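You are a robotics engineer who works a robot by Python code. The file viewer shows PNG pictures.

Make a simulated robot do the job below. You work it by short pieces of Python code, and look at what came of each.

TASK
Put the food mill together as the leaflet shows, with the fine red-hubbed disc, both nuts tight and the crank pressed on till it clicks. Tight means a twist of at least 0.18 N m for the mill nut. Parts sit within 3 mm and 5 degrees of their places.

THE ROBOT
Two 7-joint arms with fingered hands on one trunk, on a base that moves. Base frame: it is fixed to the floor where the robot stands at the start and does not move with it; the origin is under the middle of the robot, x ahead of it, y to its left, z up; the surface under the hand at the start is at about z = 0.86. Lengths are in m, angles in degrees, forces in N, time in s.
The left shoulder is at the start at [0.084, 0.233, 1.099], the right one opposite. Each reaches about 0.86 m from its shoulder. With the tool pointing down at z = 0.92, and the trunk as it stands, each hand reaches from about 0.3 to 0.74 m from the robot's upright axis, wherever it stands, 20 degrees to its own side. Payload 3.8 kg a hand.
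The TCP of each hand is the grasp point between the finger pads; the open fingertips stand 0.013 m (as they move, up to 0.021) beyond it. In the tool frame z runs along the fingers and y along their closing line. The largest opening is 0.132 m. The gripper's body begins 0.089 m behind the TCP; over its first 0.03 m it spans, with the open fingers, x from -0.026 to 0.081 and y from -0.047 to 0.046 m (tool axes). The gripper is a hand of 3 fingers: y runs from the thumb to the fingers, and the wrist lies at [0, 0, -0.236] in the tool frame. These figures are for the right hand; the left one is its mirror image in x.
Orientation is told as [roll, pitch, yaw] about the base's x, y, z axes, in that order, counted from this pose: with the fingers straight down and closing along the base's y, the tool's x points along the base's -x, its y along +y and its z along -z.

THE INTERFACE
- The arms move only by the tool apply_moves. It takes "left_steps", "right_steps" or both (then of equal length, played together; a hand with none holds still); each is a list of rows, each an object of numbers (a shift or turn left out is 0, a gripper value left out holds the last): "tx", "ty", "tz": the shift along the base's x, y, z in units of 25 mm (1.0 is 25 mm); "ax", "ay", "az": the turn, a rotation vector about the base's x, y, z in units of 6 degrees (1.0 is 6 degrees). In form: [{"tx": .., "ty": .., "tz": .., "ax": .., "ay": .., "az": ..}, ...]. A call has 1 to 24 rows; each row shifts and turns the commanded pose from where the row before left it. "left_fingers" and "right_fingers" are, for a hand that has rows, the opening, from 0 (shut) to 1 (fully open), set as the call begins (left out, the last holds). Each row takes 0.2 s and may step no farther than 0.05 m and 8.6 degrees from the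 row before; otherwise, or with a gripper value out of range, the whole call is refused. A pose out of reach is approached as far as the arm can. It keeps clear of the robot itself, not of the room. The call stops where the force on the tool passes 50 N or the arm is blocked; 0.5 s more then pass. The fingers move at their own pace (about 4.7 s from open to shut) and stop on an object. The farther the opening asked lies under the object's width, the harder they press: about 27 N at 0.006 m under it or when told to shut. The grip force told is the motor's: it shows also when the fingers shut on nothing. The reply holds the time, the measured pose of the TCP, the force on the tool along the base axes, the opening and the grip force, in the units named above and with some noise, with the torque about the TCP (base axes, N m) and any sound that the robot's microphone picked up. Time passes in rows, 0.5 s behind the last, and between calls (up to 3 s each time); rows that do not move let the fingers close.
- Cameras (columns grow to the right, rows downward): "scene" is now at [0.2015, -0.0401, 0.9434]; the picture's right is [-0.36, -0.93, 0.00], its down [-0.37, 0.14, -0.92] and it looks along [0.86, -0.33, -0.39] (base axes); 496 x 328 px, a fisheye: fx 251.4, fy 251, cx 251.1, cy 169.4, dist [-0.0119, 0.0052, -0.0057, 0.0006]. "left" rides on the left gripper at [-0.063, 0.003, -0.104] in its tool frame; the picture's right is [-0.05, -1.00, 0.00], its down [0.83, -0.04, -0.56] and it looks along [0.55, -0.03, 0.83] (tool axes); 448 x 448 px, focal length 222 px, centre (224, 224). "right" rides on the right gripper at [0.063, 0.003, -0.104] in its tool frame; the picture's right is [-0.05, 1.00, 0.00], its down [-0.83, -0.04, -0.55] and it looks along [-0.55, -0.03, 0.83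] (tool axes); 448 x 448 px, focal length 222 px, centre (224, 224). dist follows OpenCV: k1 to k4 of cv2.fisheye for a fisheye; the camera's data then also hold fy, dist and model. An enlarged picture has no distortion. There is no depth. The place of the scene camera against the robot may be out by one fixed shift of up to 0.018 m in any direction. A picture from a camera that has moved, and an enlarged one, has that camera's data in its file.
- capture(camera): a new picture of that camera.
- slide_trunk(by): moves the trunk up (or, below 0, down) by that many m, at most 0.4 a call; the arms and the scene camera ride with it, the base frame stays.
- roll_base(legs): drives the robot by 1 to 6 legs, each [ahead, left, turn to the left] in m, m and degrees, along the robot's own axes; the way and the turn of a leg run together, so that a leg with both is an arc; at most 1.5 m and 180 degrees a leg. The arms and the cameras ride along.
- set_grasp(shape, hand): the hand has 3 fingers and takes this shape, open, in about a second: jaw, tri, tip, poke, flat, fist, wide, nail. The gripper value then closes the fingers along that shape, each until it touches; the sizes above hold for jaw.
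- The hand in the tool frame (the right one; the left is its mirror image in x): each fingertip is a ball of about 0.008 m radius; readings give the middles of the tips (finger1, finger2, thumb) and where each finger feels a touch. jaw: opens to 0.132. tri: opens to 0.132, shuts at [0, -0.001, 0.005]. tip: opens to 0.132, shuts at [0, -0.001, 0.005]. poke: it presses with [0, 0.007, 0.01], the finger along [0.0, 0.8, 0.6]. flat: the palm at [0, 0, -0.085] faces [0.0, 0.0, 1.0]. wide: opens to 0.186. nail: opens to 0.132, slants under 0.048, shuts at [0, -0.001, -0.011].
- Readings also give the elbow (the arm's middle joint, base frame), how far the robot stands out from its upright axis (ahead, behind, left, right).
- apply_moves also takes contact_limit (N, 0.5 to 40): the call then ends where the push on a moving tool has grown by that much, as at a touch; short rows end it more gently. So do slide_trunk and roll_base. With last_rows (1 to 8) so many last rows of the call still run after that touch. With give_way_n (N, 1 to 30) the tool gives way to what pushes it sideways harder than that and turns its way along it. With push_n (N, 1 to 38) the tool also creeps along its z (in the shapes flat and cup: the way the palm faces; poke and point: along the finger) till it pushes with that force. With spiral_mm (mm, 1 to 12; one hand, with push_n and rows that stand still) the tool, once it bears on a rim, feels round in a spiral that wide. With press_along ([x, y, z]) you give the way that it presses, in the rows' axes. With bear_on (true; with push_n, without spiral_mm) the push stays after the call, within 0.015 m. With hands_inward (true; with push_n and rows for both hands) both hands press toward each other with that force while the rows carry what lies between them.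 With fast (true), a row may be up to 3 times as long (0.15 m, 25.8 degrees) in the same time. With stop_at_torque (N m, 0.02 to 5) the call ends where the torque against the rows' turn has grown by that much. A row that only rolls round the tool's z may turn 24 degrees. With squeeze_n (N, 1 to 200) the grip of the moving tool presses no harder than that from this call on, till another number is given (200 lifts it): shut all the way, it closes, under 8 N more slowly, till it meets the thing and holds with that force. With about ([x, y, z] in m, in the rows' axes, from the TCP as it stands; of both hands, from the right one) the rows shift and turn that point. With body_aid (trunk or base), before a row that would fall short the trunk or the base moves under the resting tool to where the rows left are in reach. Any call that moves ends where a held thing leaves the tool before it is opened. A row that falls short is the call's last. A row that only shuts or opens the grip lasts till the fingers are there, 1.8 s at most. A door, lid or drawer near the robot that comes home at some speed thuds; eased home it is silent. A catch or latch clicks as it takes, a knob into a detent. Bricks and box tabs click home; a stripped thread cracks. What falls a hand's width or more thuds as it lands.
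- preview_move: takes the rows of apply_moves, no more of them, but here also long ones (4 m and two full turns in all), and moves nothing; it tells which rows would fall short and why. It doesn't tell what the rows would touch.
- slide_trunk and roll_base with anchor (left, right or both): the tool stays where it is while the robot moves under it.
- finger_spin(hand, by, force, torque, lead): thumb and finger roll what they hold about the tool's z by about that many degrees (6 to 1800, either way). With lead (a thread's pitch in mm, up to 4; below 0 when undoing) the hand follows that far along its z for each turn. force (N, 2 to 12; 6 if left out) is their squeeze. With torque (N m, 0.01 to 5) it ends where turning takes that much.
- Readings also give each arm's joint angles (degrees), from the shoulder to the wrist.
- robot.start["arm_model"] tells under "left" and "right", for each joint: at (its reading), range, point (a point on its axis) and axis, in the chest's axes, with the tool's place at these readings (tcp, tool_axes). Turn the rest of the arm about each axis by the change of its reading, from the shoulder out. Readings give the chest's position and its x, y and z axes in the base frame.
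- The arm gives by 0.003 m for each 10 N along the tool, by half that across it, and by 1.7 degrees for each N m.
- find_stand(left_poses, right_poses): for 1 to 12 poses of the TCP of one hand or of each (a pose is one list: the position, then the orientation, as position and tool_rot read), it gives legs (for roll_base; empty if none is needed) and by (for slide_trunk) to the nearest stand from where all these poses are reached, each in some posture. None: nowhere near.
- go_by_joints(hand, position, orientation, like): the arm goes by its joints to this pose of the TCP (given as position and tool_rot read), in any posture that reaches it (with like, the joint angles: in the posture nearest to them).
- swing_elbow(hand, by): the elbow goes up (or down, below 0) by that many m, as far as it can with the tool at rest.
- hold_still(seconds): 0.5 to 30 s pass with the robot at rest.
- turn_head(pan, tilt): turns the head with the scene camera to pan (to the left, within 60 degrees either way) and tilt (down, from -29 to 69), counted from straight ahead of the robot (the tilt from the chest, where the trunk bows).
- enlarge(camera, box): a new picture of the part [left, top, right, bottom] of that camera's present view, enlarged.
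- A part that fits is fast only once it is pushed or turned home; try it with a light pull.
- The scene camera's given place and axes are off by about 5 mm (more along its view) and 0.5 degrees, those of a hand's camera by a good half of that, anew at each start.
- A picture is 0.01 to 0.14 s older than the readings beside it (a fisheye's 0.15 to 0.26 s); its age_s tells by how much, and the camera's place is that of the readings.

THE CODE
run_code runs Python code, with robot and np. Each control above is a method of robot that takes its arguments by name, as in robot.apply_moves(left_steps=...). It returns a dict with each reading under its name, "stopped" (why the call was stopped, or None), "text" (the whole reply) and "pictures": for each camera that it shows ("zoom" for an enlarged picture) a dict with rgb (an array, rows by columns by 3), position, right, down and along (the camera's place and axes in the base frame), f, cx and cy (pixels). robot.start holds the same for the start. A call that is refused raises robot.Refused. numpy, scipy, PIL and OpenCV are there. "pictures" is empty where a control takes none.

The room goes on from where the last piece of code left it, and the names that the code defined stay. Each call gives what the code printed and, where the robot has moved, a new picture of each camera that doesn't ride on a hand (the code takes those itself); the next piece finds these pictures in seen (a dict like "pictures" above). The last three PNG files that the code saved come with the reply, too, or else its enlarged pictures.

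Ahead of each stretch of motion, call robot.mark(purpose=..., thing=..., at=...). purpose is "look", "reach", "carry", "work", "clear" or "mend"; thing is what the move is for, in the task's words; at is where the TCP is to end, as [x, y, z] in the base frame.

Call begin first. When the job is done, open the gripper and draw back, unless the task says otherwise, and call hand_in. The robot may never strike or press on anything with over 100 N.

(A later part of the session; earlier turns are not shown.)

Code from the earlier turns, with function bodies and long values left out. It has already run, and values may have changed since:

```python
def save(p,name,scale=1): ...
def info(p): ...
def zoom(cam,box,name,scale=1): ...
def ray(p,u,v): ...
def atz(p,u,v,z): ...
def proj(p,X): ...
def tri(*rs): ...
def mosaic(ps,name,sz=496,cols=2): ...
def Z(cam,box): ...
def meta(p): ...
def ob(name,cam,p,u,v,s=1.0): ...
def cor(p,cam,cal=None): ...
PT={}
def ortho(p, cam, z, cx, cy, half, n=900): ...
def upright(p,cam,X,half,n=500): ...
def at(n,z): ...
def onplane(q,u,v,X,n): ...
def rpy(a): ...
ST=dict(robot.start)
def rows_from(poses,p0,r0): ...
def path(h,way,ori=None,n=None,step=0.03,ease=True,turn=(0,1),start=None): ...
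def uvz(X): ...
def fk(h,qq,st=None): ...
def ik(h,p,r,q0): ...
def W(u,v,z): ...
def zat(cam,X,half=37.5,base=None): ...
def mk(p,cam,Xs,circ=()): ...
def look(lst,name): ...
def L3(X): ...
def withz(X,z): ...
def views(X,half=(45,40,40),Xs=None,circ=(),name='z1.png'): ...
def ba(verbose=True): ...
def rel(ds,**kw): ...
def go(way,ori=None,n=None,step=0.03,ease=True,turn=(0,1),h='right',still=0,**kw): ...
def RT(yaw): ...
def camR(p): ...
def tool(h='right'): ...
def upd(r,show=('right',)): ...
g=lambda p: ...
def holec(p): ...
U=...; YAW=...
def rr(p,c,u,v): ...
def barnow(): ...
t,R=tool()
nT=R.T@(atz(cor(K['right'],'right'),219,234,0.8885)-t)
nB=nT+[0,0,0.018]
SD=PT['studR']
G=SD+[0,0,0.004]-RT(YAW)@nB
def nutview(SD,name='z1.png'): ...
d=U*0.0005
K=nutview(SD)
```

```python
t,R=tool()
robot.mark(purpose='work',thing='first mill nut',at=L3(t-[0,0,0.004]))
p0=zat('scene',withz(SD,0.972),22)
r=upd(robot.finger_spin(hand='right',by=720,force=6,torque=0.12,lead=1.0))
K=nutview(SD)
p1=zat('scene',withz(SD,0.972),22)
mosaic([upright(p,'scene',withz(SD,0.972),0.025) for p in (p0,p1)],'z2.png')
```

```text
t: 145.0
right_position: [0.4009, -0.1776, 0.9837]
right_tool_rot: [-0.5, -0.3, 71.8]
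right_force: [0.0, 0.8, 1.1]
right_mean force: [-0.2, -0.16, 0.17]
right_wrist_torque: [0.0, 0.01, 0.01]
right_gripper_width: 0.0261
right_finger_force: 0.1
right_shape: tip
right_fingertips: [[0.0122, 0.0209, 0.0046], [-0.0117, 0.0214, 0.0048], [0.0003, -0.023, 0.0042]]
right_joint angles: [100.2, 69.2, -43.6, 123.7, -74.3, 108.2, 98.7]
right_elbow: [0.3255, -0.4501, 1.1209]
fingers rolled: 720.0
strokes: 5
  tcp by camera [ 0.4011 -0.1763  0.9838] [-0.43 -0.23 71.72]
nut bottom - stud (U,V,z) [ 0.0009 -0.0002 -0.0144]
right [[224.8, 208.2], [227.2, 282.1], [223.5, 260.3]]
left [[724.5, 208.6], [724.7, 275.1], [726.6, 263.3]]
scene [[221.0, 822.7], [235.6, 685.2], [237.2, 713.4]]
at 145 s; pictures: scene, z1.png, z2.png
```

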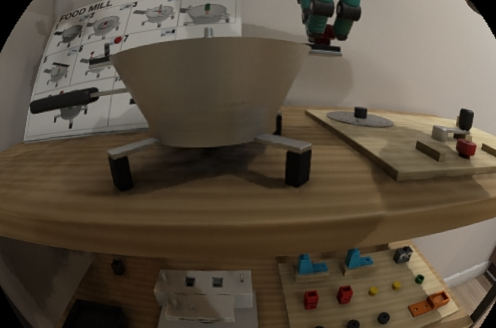

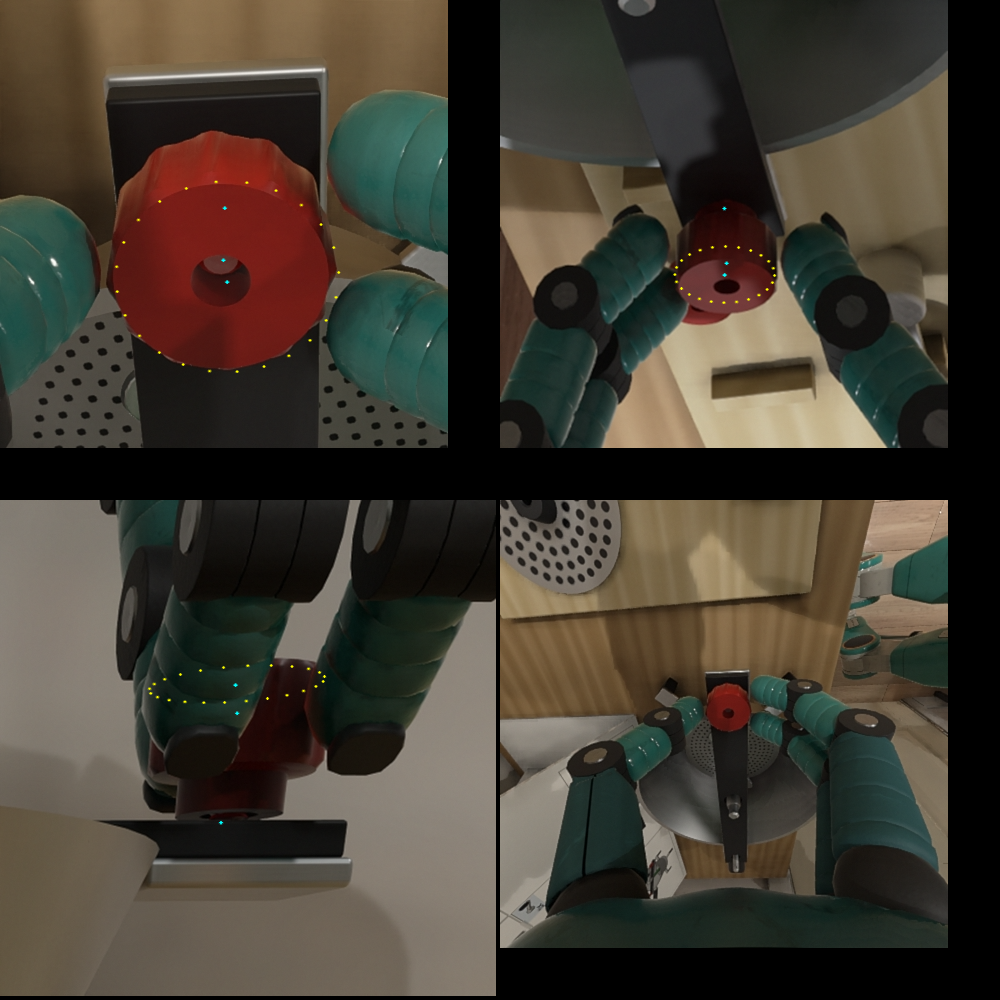

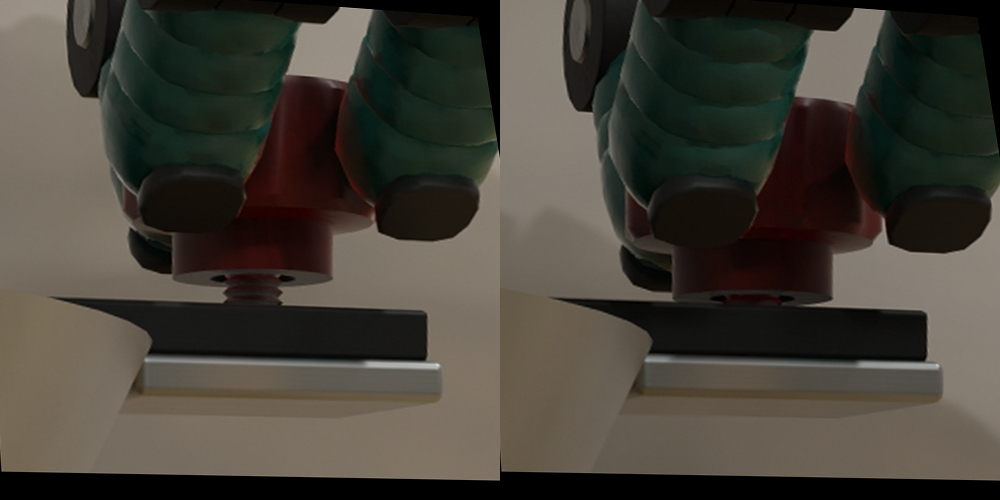

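```python
r=upd(robot.finger_spin(hand='right',by=760,force=7,torque=0.1,lead=1.0))
K=nutview(SD)
p2=zat('scene',withz(SD,0.972),22)
mosaic([upright(p,'scene',withz(SD,0.972),0.025) for p in (p1,p2)]+[mk(zat('left',PT['studL']),'left',[PT['studL']]),mk(zat('scene',PT['studL']),'scene',[PT['studL']])],'z2.png')
```

```text
t: 185.0
right_position: [0.4018, -0.1786, 0.9814]
right_tool_rot: [-0.2, -0.5, 31.2]
right_force: [0.6, 0.1, 0.5]
right_mean force: [0.29, -0.09, 0.36]
right_wrist_torque: [-0.01, 0.0, 0.03]
right_gripper_width: 0.0257
right_finger_force: 0.0
right_shape: tip
right_fingertips: [[0.0115, 0.0204, 0.005], [-0.0117, 0.0214, 0.0048], [0.0001, -0.0217, 0.0043]]
right_joint angles: [101.5, 70.3, -46.1, 123.7, -74.1, 106.5, 138.6]
right_elbow: [0.3238, -0.4515, 1.1257]
fingers rolled: 760.0
strokes: 5
  tcp by camera [ 0.4019 -0.1781  0.982 ] [-0.09 -0.27 31.24]
nut bottom - stud (U,V,z) [-0.0005  0.0011 -0.0162]
right [[224.9, 208.2], [227.3, 282.2], [236.8, 272.3]]
left [[730.3, 212.2], [731.0, 278.2], [726.6, 270.7]]
scene [[221.5, 815.4], [236.0, 677.9], [233.1, 690.3]]
at 185 s; pictures: scene, z1.png, z2.png
```

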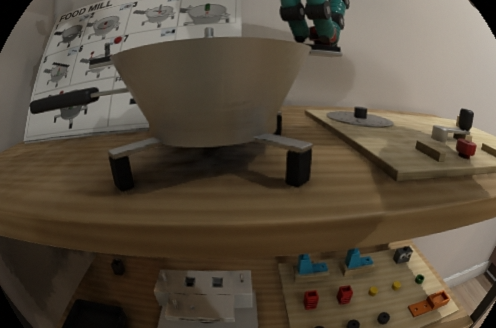

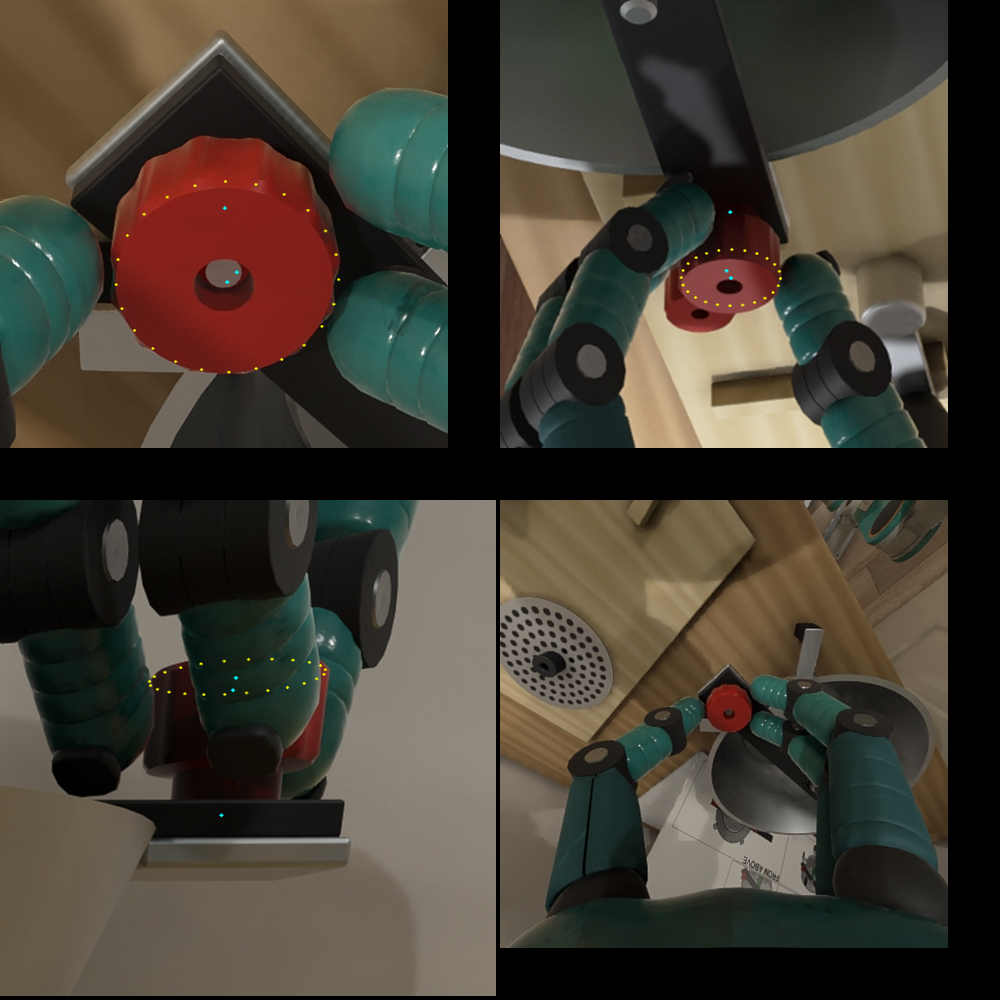

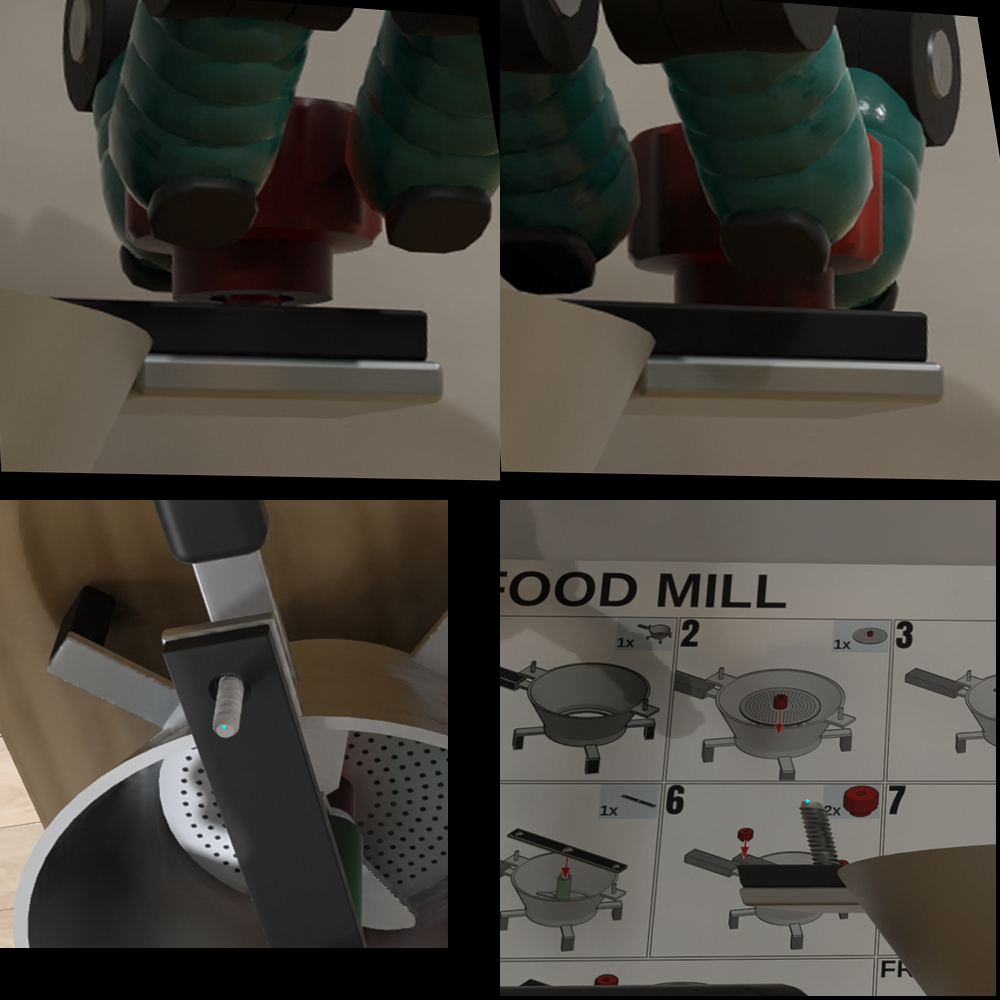

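```python
def turn(degs,**kw):
    return upd(robot.apply_moves(right_steps=[dict(az=float(a)/6) for a in degs],**kw))
turn([12,22,23,23,22,18])
turn([0,0,0],right_fingers=0,squeeze_n=12)
r=turn([-5]*20+[0,0],stop_at_torque=0.12)
def millview(name='z2.png',SD=None,other='studL'):
    mosaic([upright(zat('scene',withz(SD,0.972),22),'scene',withz(SD,0.972),0.025),zat('right',withz(SD,0.978),55),mk(zat('left',PT[other]),'left',[PT[other]]),robot.capture(camera='left')['pictures']['left']],name)
millview(SD=SD)
```

```text
t: 186.6
right_position: [0.4013, -0.1791, 0.9817]
right_tool_rot: [-0.1, -0.5, 151.3]
right_force: [0.9, 0.2, 0.1]
right_wrist_torque: [-0.01, 0.01, -0.02]
right_gripper_width: 0.026
right_finger_force: 0.0
right_shape: tip
right_fingertips: [[0.0115, 0.0204, 0.005], [-0.0117, 0.0214, 0.0048], [0.0001, -0.0217, 0.0043]]
right_joint angles: [105.0, 72.6, -51.4, 123.2, -72.3, 103.1, 16.9]
right_elbow: [0.3179, -0.4587, 1.1425]
right joints allow a turn about the tool's z of: [160.0, -190.0]
  tcp by camera [ 0.4014 -0.1788  0.9829] [  0.04  -0.6  151.19]
t: 188.2
right_position: [0.4016, -0.1788, 0.9814]
right_tool_rot: [0.0, -0.6, 151.0]
right_force: [-0.2, 0.4, -0.7]
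right_mean force: [-0.13, 0.63, 0.15]
right_wrist_torque: [-0.02, -0.04, -0.01]
right_gripper_width: 0.0171
right_finger_force: 9.8
right_shape: tip
right_fingertips: [[0.0118, 0.0145, 0.0056], [-0.0116, 0.0153, 0.0041], [0.0002, -0.0201, 0.0038]]
right_touch: [[0.0073, 0.009, 0.0056], [-0.0086, 0.0102, 0.0046], [0.0, -0.0126, 0.0043]]
right_joint angles: [105.0, 72.6, -51.4, 123.2, -72.3, 103.0, 17.1]
right_elbow: [0.3179, -0.4587, 1.1425]
right joints allow a turn about the tool's z of: [160.0, -190.0]
  tcp by camera [ 0.402  -0.1773  0.9832] [ -0.05  -0.49 150.91]
t: 191.9
right_position: [0.4021, -0.1791, 0.9817]
right_tool_rot: [-0.3, -0.7, 103.4]
right_force: [0.7, 0.3, -0.1]
right_wrist_torque: [0.0, 0.04, 0.06]
right_gripper_width: 0.0176
right_finger_force: 11.7
right_shape: tip
right_fingertips: [[0.012, 0.0135, 0.0053], [-0.0126, 0.017, 0.0053], [-0.0003, -0.0179, 0.0037]]
right_touch: [[0.0065, 0.0096, 0.0053], [-0.0081, 0.0121, 0.0051], [-0.0011, -0.0119, 0.004]]
right_joint angles: [108.2, 74.6, -55.6, 124.1, -71.7, 99.8, 64.1]
right_elbow: [0.3083, -0.4577, 1.1544]
right joints allow a turn about the tool's z of: [110.0, -240.0]
stopped in row 11 (right hand): the torque grew by the amount asked; the commanded pose is now the measured one
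  tcp by camera [ 0.4012 -0.1783  0.9815] [ -0.21  -0.61 103.42]
at 192 s; pictures: scene, z2.png
```

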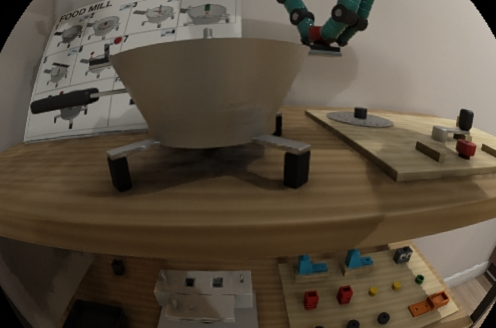

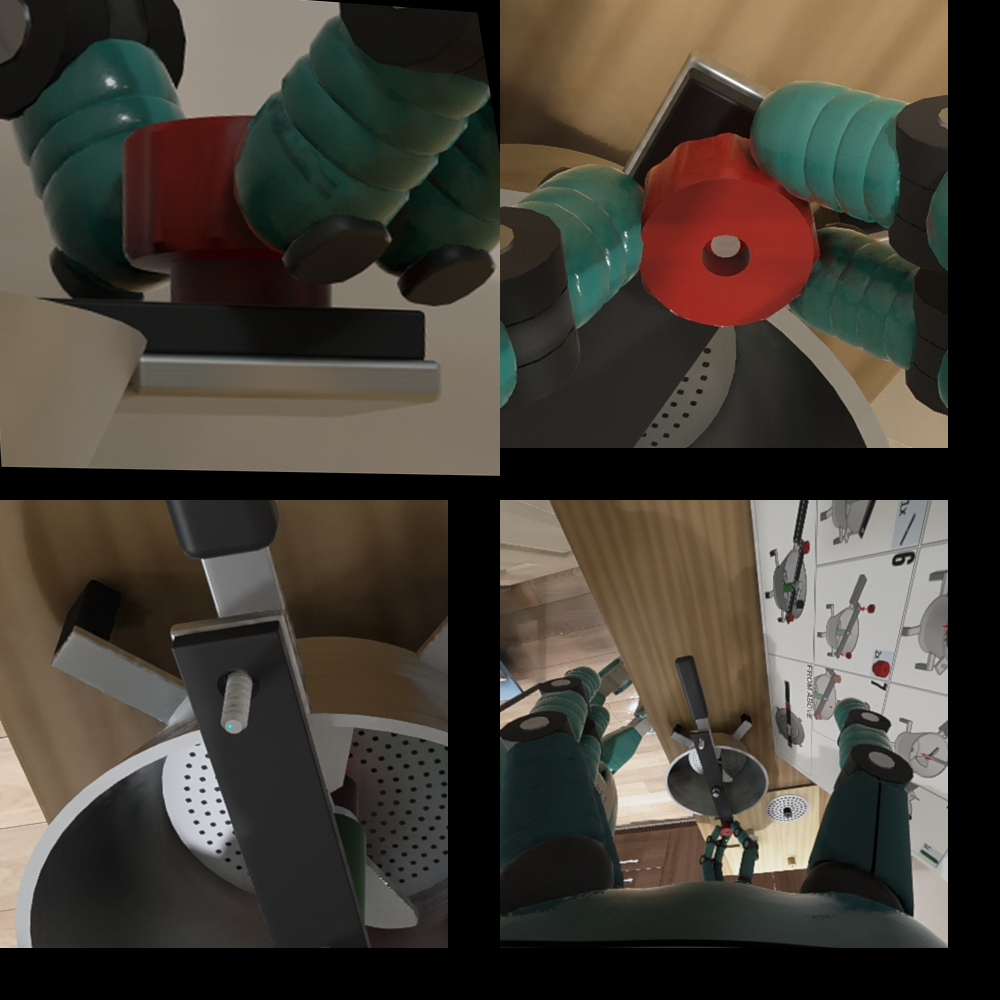

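```python
r=turn([-2,-2,-2,0,0],stop_at_torque=0.22)
millview(SD=SD)
```

```text
t: 193.0
right_position: [0.4007, -0.1779, 0.9818]
right_tool_rot: [-0.2, -0.8, 97.4]
right_force: [-0.7, 0.5, 0.3]
right_mean force: [-0.98, -0.15, 0.11]
right_wrist_torque: [-0.04, 0.01, 0.15]
right_gripper_width: 0.0171
right_finger_force: 11.9
right_shape: tip
right_fingertips: [[0.0113, 0.0118, 0.0054], [-0.0126, 0.017, 0.0053], [-0.0003, -0.0179, 0.0037]]
right_touch: [[0.0072, 0.0096, 0.005], [-0.0087, 0.0124, 0.0053], [0.0, -0.0119, 0.004]]
right_joint angles: [108.5, 74.8, -56.0, 124.2, -71.6, 99.6, 69.9]
right_elbow: [0.3112, -0.4587, 1.1562]
right joints allow a turn about the tool's z of: [100.0, -240.0]
  tcp by camera [ 0.4002 -0.1763  0.9828] [-0.13 -0.63 97.48]
at 193 s; pictures: scene, z2.png
```

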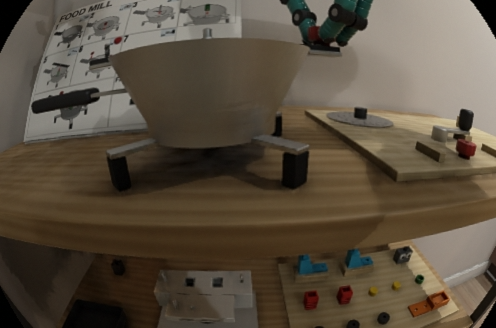

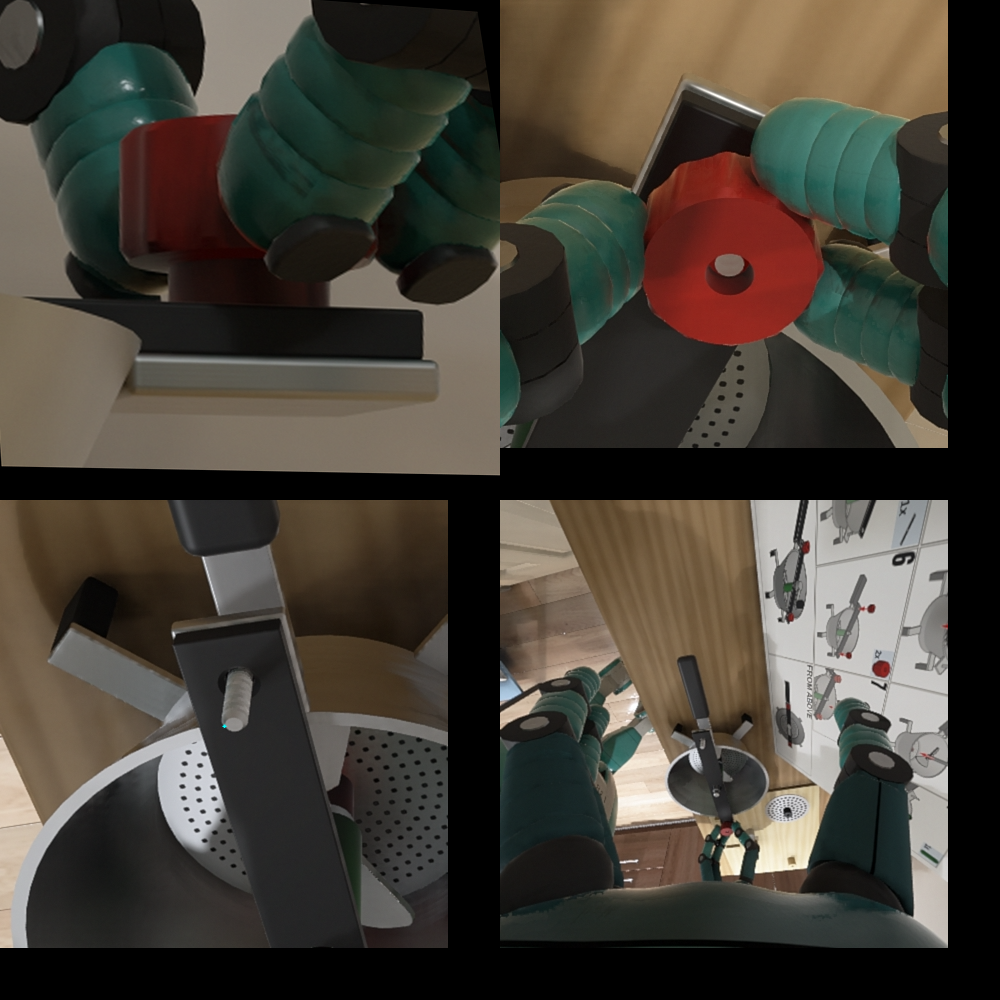

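```python
r=turn([-2,-2,-2,-2,0,0],stop_at_torque=0.16)
millview(SD=SD)
```

```text
t: 194.3
right_position: [0.4007, -0.1781, 0.9811]
right_tool_rot: [-0.3, -0.6, 89.5]
right_force: [-1.1, -1.1, -0.1]
right_mean force: [-0.99, -0.98, 0.53]
right_wrist_torque: [0.0, 0.0, 0.15]
right_gripper_width: 0.0171
right_finger_force: 11.6
right_shape: tip
right_fingertips: [[0.0113, 0.0118, 0.0054], [-0.0126, 0.017, 0.0053], [-0.0003, -0.0179, 0.0037]]
right_touch: [[0.0072, 0.0091, 0.0048], [-0.0096, 0.0118, 0.0049], [0.0006, -0.0126, 0.0033]]
right_joint angles: [109.0, 74.8, -56.6, 124.2, -71.7, 99.4, 78.0]
right_elbow: [0.3105, -0.4619, 1.1568]
right joints allow a turn about the tool's z of: [90.0, -250.0]
  tcp by camera [ 0.4006 -0.177   0.982 ] [-0.23 -0.46 89.51]
at 194 s; pictures: scene, z2.png
```

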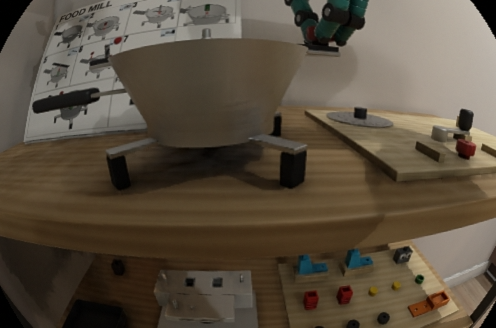

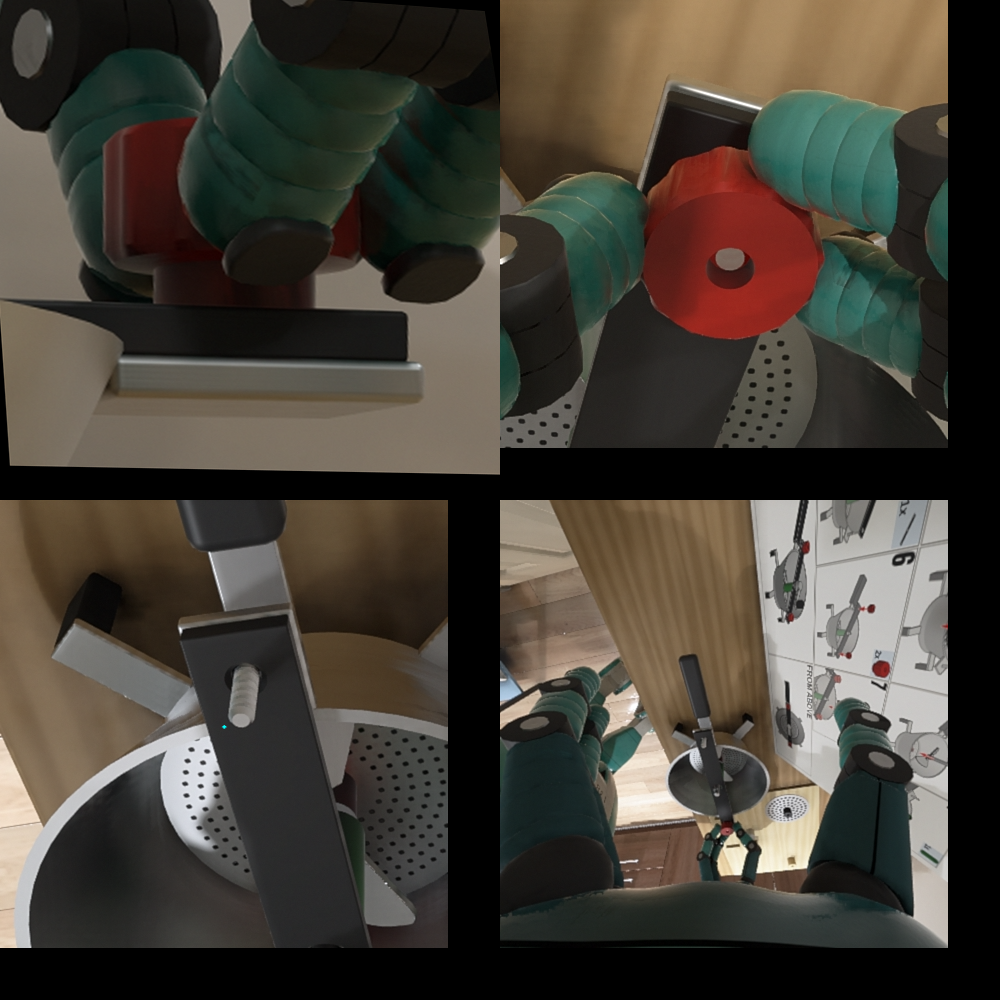

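```python
def tq(n=3):
    v=[ST['right_wrist_torque'][2]]
    for i in range(n):
        r=robot.hold_still(seconds=0.5); v.append(r['right_wrist_torque'][2])
    print('torque z',v,np.mean(v).round(3),'force',r.get('right_mean force'))
r=turn([0,0]+[-2]*7+[0,0],push_n=4)
tq(2)
millview(SD=SD)
```

```text
t: 196.8
right_position: [0.4001, -0.1773, 0.9795]
right_tool_rot: [-0.5, -1.0, 75.5]
right_force: [-0.9, 0.2, 4.9]
right_mean force: [-1.1, 0.04, 3.19]
right_wrist_torque: [0.02, 0.05, 0.17]
right_gripper_width: 0.017
right_finger_force: 11.9
right_shape: tip
right_fingertips: [[0.0121, 0.0095, 0.0045], [-0.0126, 0.017, 0.0053], [-0.0003, -0.0179, 0.0037]]
right_touch: [[0.0053, 0.0074, 0.004], [-0.0102, 0.0122, 0.0054], [-0.0029, -0.0121, 0.0039]]
right_joint angles: [109.3, 75.2, -57.4, 124.7, -72.0, 98.5, 92.0]
right_elbow: [0.3077, -0.4586, 1.1569]
right joints allow a turn about the tool's z of: [80.0, -270.0]
  tcp by camera [ 0.4009 -0.1777  0.9807] [-0.32 -0.69 75.45]
torque z [0.17, 0.12, 0.13] 0.14 force [-0.37, 0.3, 4.8]
at 198 s; pictures: scene, z2.png
```

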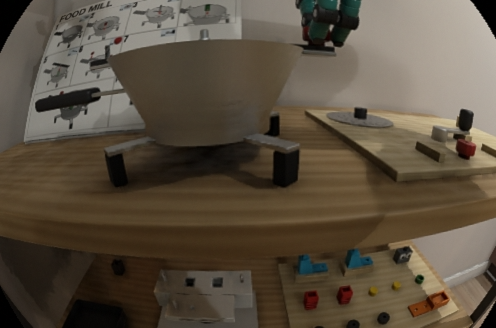

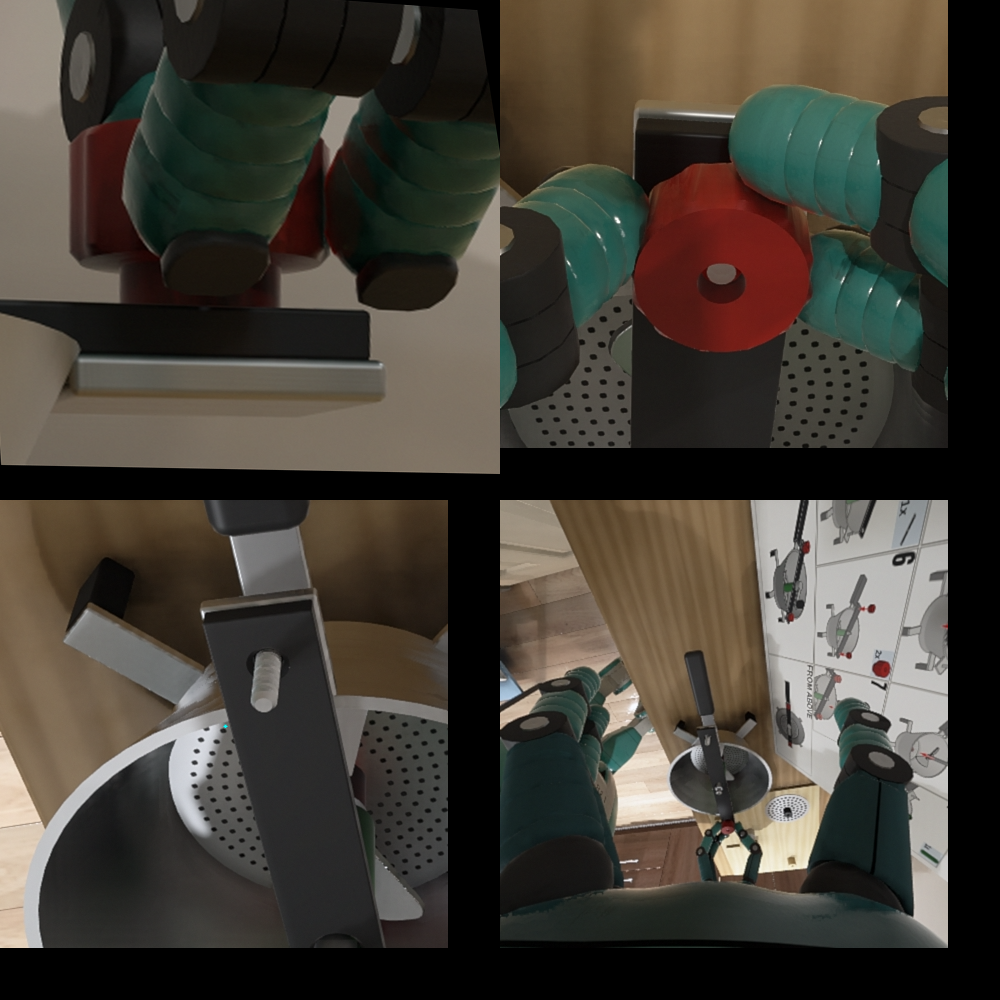

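```python
t,R=tool()
robot.mark(purpose='clear',thing='first mill nut',at=L3(withz(t,1.02)))
rel([(0,0,0.0005),(0,0,0.001),(0,0,0.001)],right_fingers=0.29)
if 'right_touch' not in ST['text']:
    N=PT['nut1 top']; G=withz(N,0.888)
    way=[withz(t,1.025),withz(G,1.0),withz(G,0.912)]
    tx=robot.preview_move(right_steps=path('right',way+[G],[0,0,YAW],n=12))['text']; print(tx)
    if tx.startswith('every'):
        robot.mark(purpose='reach',thing='second mill nut',at=L3(G))
        go(way,[0,0,YAW],n=12,still=1)
        K=views(N,half=(60,37.5,25),circ=[(N,0.013)])
        Ka=look([('left','studL'),('scene','studL'),('left','shaft in'),('scene','shaft in')],'z2.png')
        Kb=look([('left','studR'),('scene','studR')],'z3.png')
```

```text
t: 199.6
right_position: [0.4014, -0.1776, 0.9803]
right_tool_rot: [-0.6, -0.8, 75.2]
right_force: [0.1, 0.8, 1.3]
right_wrist_torque: [0.01, -0.01, -0.01]
right_gripper_width: 0.0391
right_finger_force: 0.0
right_shape: tip
right_fingertips: [[0.0123, 0.0268, 0.0047], [-0.0122, 0.0269, 0.0061], [0.0008, -0.0287, 0.004]]
right_joint angles: [109.5, 75.1, -57.4, 124.6, -71.8, 98.7, 92.3]
right_elbow: [0.3077, -0.4586, 1.1569]
right joints allow a turn about the tool's z of: [80.0, -270.0]
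  tcp by camera [ 0.4027 -0.1773  0.9812] [-0.33 -0.77 75.12]
every row is in reach
right fingertips at the last pose, as now bent (base frame): [[0.276, -0.333, 0.882], [0.283, -0.311, 0.882], [0.332, -0.339, 0.883]]
t: 202.4
right_position: [0.305, -0.3307, 0.9115]
right_tool_rot: [0.2, 0.2, 72.0]
right_force: [0.0, 0.8, 0.0]
right_wrist_torque: [0.0, -0.03, -0.01]
right_gripper_width: 0.0392
right_finger_force: 0.1
right_shape: tip
right_fingertips: [[0.0123, 0.0268, 0.0047], [-0.0122, 0.0269, 0.0061], [0.0008, -0.0287, 0.004]]
right_joint angles: [88.9, 117.5, -58.9, 143.8, -72.7, 77.9, 68.9]
right_elbow: [0.1002, -0.5408, 1.2025]
right joints allow a turn about the tool's z of: [100.0, -240.0]
  tcp by camera [ 0.3046 -0.3298  0.9119] [ 0.29  0.29 72.04]
right [[226.3, 225.4]]
left [[725.8, 224.5]]
scene [[211.5, 764.9]]
left studL pred in mosaic [224.3 226.3]
scene studL pred in mosaic [807.9 303.1]
left shaft in pred in mosaic [229.1 724.2]
scene shaft in pred in mosaic [770.9 721.7]
left studR pred in mosaic [229.3 228.2]
scene studR pred in mosaic [724.9 247.7]
at 202 s; pictures: scene, z1.png, z2.png, z3.png
```

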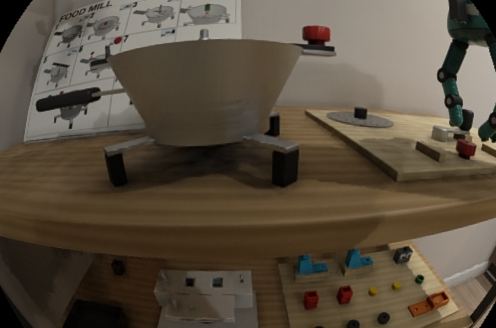

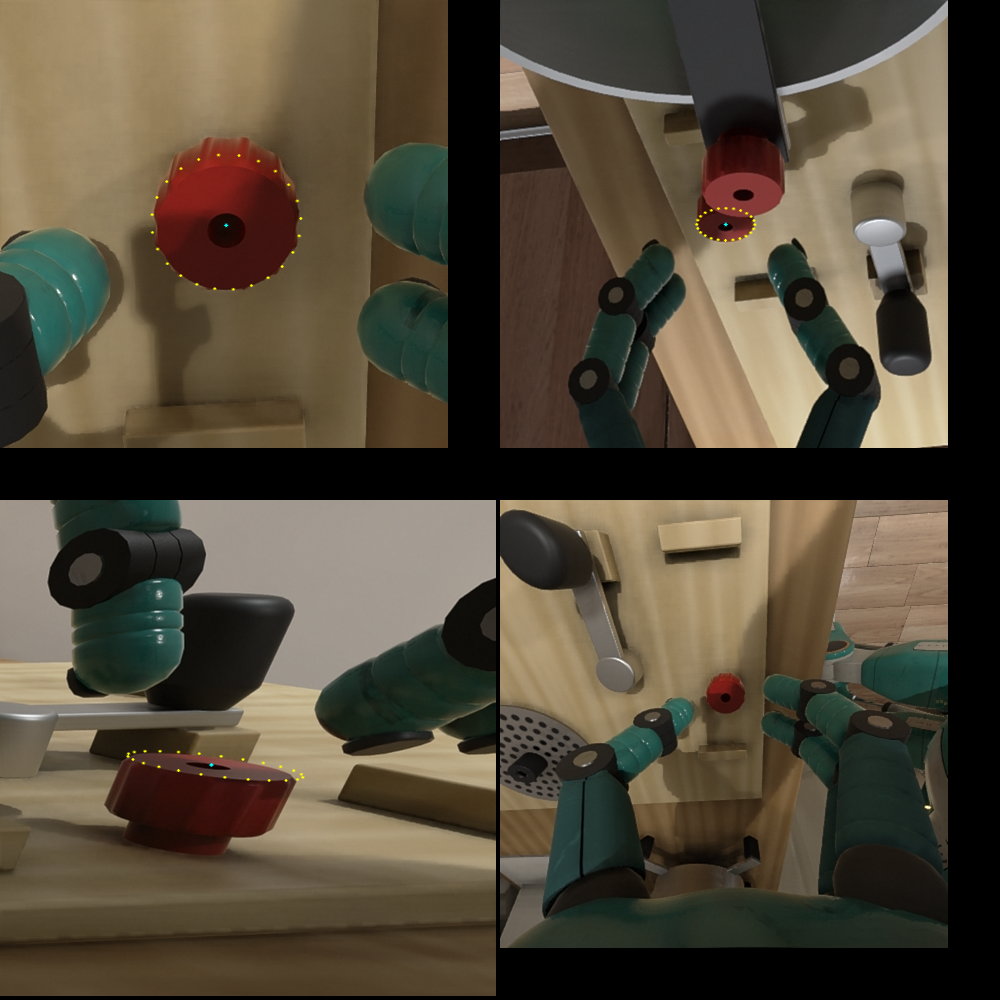

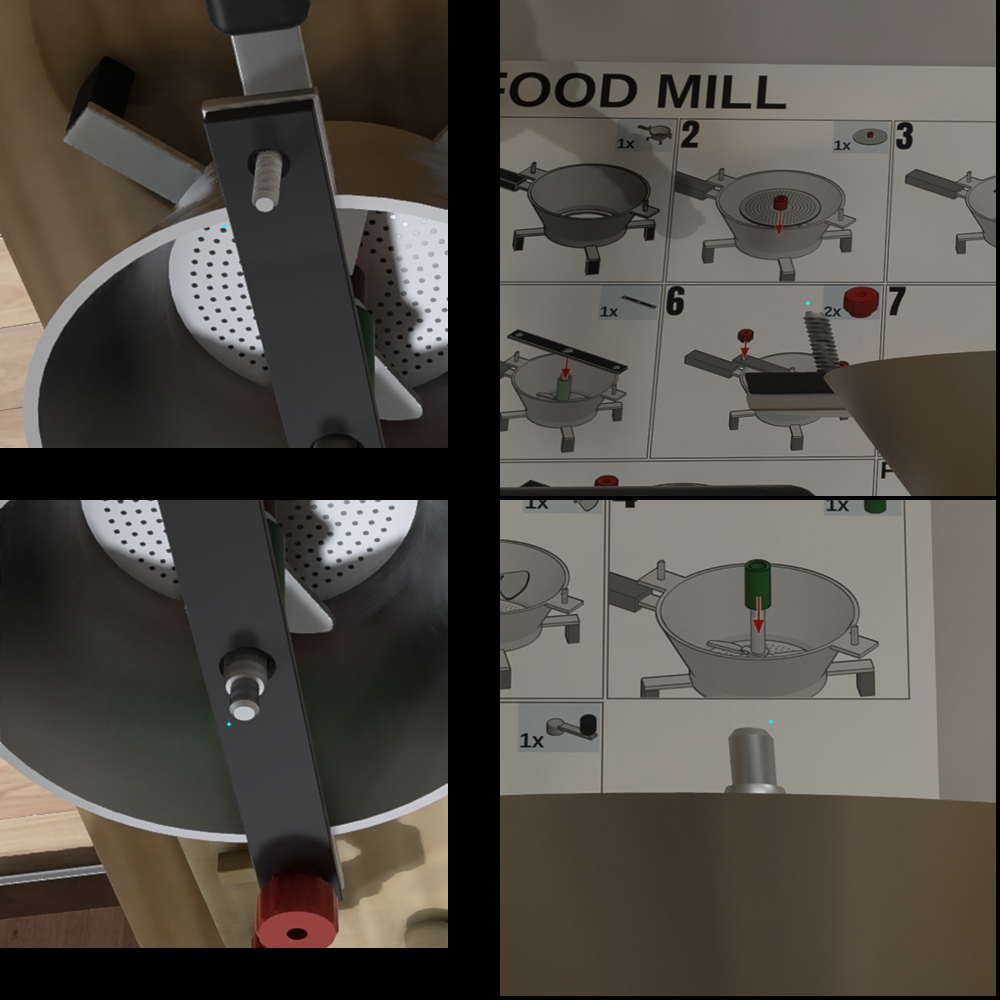

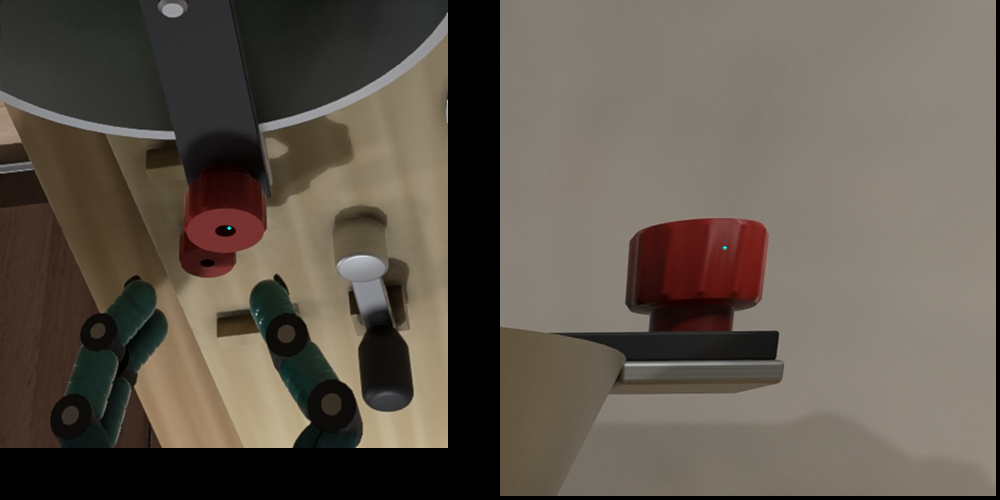

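```python
SL,e=tri(rr(Ka[0],'left',264,205),rr(Ka[1],'scene',314,312)); print('studL',SL,e)
SH,e=tri(rr(Ka[2],'left',244.5,213.5),rr(Ka[3],'scene',250,229)); print('shaft',SH,e)
NR,e=tri(rr(Kb[0],'left',226,230.5),rr(Kb[1],'scene',200,232)); print('nutR',NR,e,np.linalg.norm(SL-NR))
t,R=tool(); G=withz(N,0.888); G[:2]=t[:2]+0.75*(G-t)[:2]
go([G],[0,0,YAW],n=3,right_fingers=0.25)
t,R=tool(); print('nut in tool',R.T@(N-t))
if np.linalg.norm(N-t)<0.003:
    rel([(0,0,0)]*4,right_fingers=0,squeeze_n=5)
K=views(N,half=(60,37.5,25),circ=[(N,0.013)])
```

```text
studL [0.476  0.0183 0.9804] [0.0003 0.0003]
shaft [ 0.4391 -0.077   0.9816] [0.0004 0.0004]
nutR [ 0.4025 -0.1726  0.9836] [0.0005 0.0005] 0.20458699439323275
t: 203.4
right_position: [0.3066, -0.3292, 0.8864]
right_tool_rot: [-0.4, -0.3, 72.1]
right_force: [-0.4, 0.0, -0.1]
right_wrist_torque: [-0.02, -0.01, 0.0]
right_gripper_width: 0.032
right_finger_force: 0.0
right_shape: tip
right_fingertips: [[0.0125, 0.0248, 0.0062], [-0.0112, 0.0251, 0.0048], [0.0008, -0.0245, 0.0039]]
right_joint angles: [63.8, 118.8, -40.1, 143.9, -75.1, 70.0, 69.1]
right_elbow: [0.1058, -0.5364, 1.2147]
right joints allow a turn about the tool's z of: [100.0, -240.0]
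  tcp by camera [ 0.3067 -0.3293  0.8869] [-0.17 -0.21 72.08]
nut in tool [ 0.0003 -0.0002 -0.0016]
t: 204.9
right_position: [0.3064, -0.3292, 0.8865]
right_tool_rot: [-0.3, -0.2, 72.1]
right_force: [-0.1, -0.3, -1.0]
right_mean force: [0.17, 0.06, 0.1]
right_wrist_torque: [-0.01, -0.02, -0.02]
right_gripper_width: 0.0181
right_finger_force: 5.2
right_shape: tip
right_fingertips: [[0.0115, 0.0158, 0.0046], [-0.0116, 0.0161, 0.005], [-0.0002, -0.0195, 0.0042]]
right_touch: [[0.0075, 0.0113, 0.0051], [-0.008, 0.0127, 0.0053], [0.0008, -0.0127, 0.0038]]
right_joint angles: [63.9, 118.8, -40.2, 143.9, -75.1, 70.0, 69.1]
right_elbow: [0.1058, -0.5364, 1.2147]
right joints allow a turn about the tool's z of: [100.0, -240.0]
  tcp by camera [ 0.3066 -0.3293  0.8869] [-0.14 -0.2  72.08]
right [[227.2, 226.1]]
left [[725.8, 224.5]]
scene [[210.9, 770.0]]
at 205 s; pictures: scene, z1.png
```

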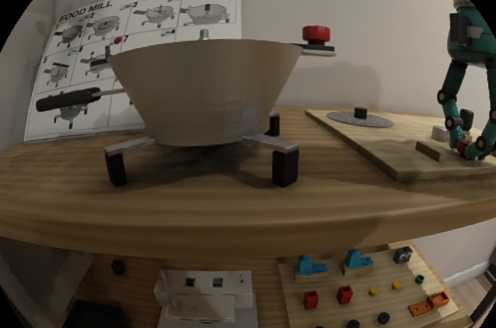

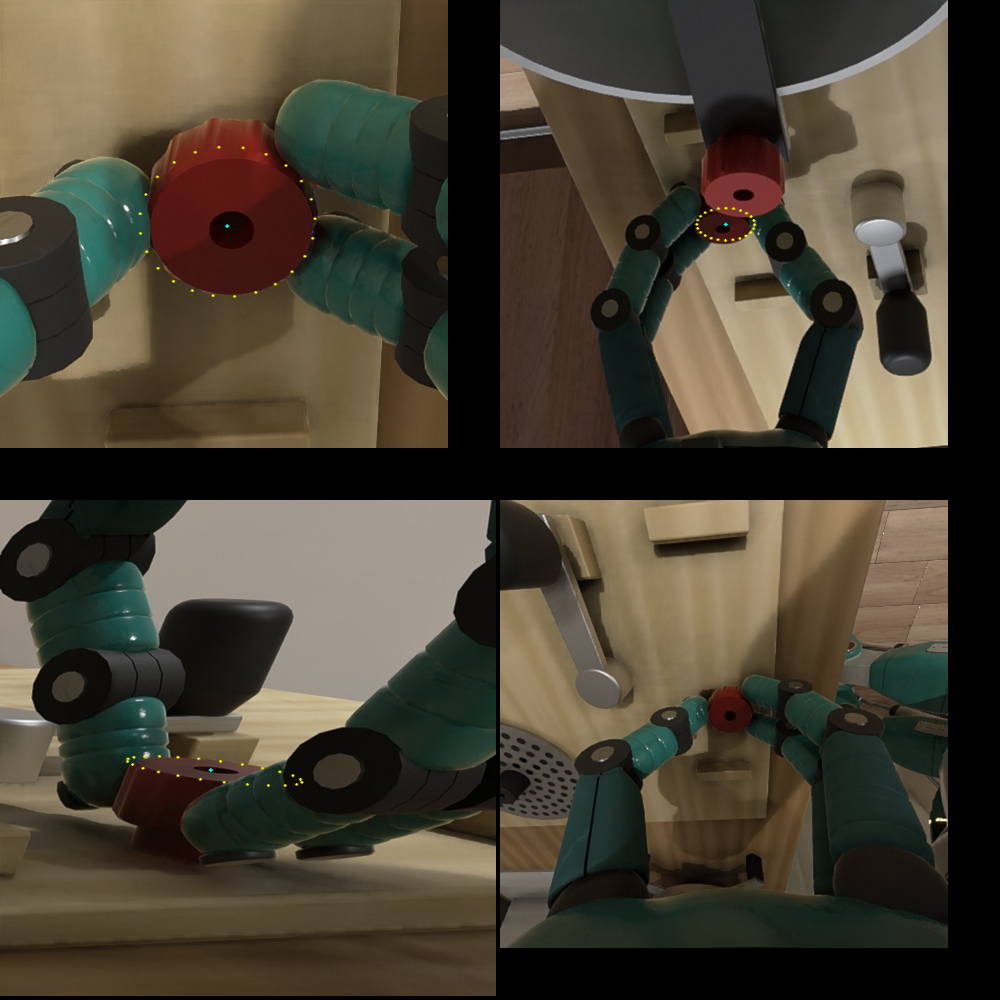

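```python
t,R=tool(); nT=R.T@(atz(cor(K['right'],'right'),232,230,0.8886)-t); print('nut top in tool',nT); nB=nT+[0,0,0.018]
SD=SL.copy(); G=SD+[0,0,0.004]-RT(YAW)@nB
way=[[0.312,-0.328,0.96],[0.38,-0.24,1.026],withz(G,1.022),G]
tx=robot.preview_move(right_steps=path('right',way,[0,0,YAW],n=16))['text']; print(tx)
if tx.startswith('every'):
    robot.mark(purpose='carry',thing='second mill nut',at=L3(G-[0,0,0.015]))
    go(way,[0,0,YAW],n=16,still=2)
    K=nutview(SD)
```

```text
nut top in tool [-0.0004  0.0003 -0.0017]
every row is in reach
right fingertips at the last pose, as now bent (base frame): [[0.458, 0.01, 0.996], [0.464, 0.033, 0.996], [0.495, 0.011, 0.997]]
t: 208.6
right_position: [0.4769, 0.0164, 0.9999]
right_tool_rot: [-0.2, 0.1, 71.6]
right_force: [-0.1, -0.7, 0.9]
right_mean force: [-0.43, 0.39, -0.18]
right_wrist_torque: [-0.02, -0.03, 0.03]
right_gripper_width: 0.0181
right_finger_force: 5.1
right_shape: tip
right_fingertips: [[0.0115, 0.0158, 0.0046], [-0.0116, 0.0161, 0.005], [-0.0002, -0.0195, 0.0042]]
right_touch: [[0.0077, 0.0116, 0.0047], [-0.0079, 0.0122, 0.0054], [0.0004, -0.0123, 0.0036]]
right_joint angles: [125.6, 38.7, -69.9, 88.7, -76.1, 99.0, 97.9]
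right_elbow: [0.3928, -0.2665, 1.1855]
right joints allow a turn about the tool's z of: [80.0, -270.0]
  tcp by camera [0.4764 0.0169 1.0016] [-0.11  0.19 71.58]
nut bottom - stud (U,V,z) [-0.0009  0.0006  0.0049]
right [[227.0, 206.4], [229.6, 281.8], [231.2, 194.9]]
left [[726.8, 207.3], [719.5, 273.5], [724.4, 187.1]]
scene [[301.9, 824.5], [275.6, 718.8], [302.4, 851.2]]
at 209 s; pictures: scene, z1.png
```

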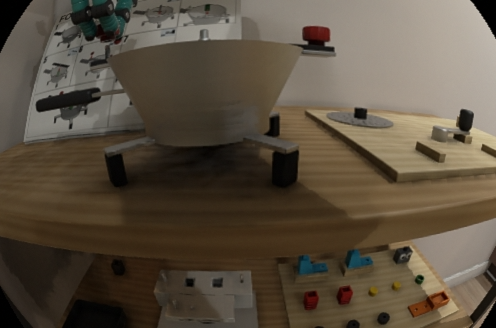

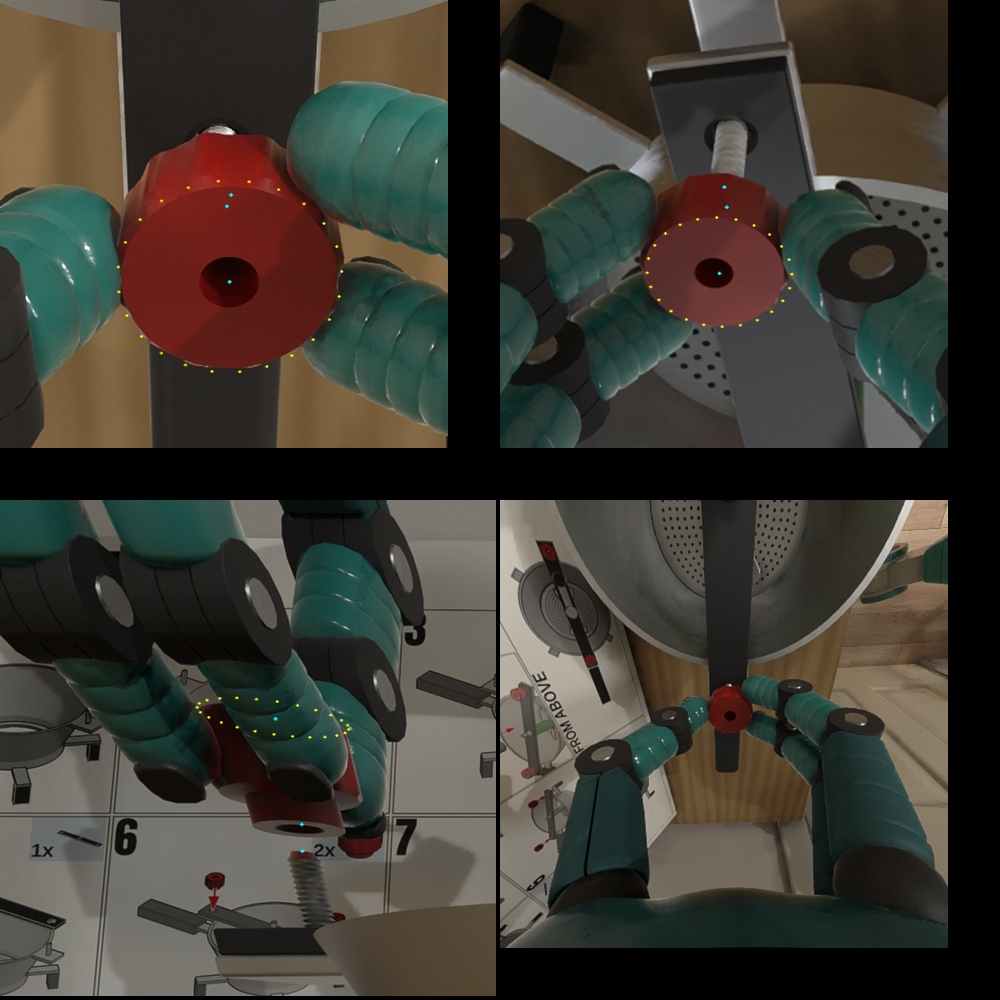

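```python
r=rel([(0,0,-0.0015)]*4+[(0,0,-0.002)]*4+[(0,0,-0.001)]*5,contact_limit=3)
K=nutview(SD)
print(robot.preview_move(right_steps=[dict(az=3.0)]*11)['text'])
```

```text
t: 210.5
right_position: [0.4761, 0.0172, 0.9947]
right_tool_rot: [-0.2, 0.1, 71.6]
right_force: [0.6, 0.5, -0.1]
right_wrist_torque: [-0.02, -0.07, 0.0]
right_gripper_width: 0.0169
right_finger_force: 5.6
right_shape: tip
right_fingertips: [[0.0122, 0.0165, 0.0053], [-0.0116, 0.0161, 0.005], [-0.0001, -0.0178, 0.0043]]
right_touch: [[0.0066, 0.0111, 0.0062], [-0.0072, 0.0115, 0.0051], [0.0011, -0.0117, 0.0042]]
right_joint angles: [125.0, 38.6, -70.2, 89.2, -76.6, 98.4, 98.1]
right_elbow: [0.3958, -0.2671, 1.1787]
right joints allow a turn about the tool's z of: [110.0, -270.0]
stopped in row 7 (right hand): the force on the tool changed by as much as was asked; the commanded pose now lies on the row's line, as far along as the tool got
  tcp by camera [0.4765 0.0172 0.9935] [-0.06  0.32 71.67]
nut bottom - stud (U,V,z) [-0.0006  0.0005 -0.0033]
right [[227.0, 206.4], [229.6, 281.8], [231.6, 222.8]]
left [[728.7, 209.1], [721.7, 272.2], [724.1, 218.2]]
scene [[305.0, 819.2], [278.5, 713.5], [295.9, 800.0]]
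every row is in reach
right fingertips at the last pose, as now bent (base frame): [[0.493, 0.029, 0.988], [0.493, 0.005, 0.989], [0.459, 0.017, 0.99]]
at 210 s; pictures: scene, z1.png
```

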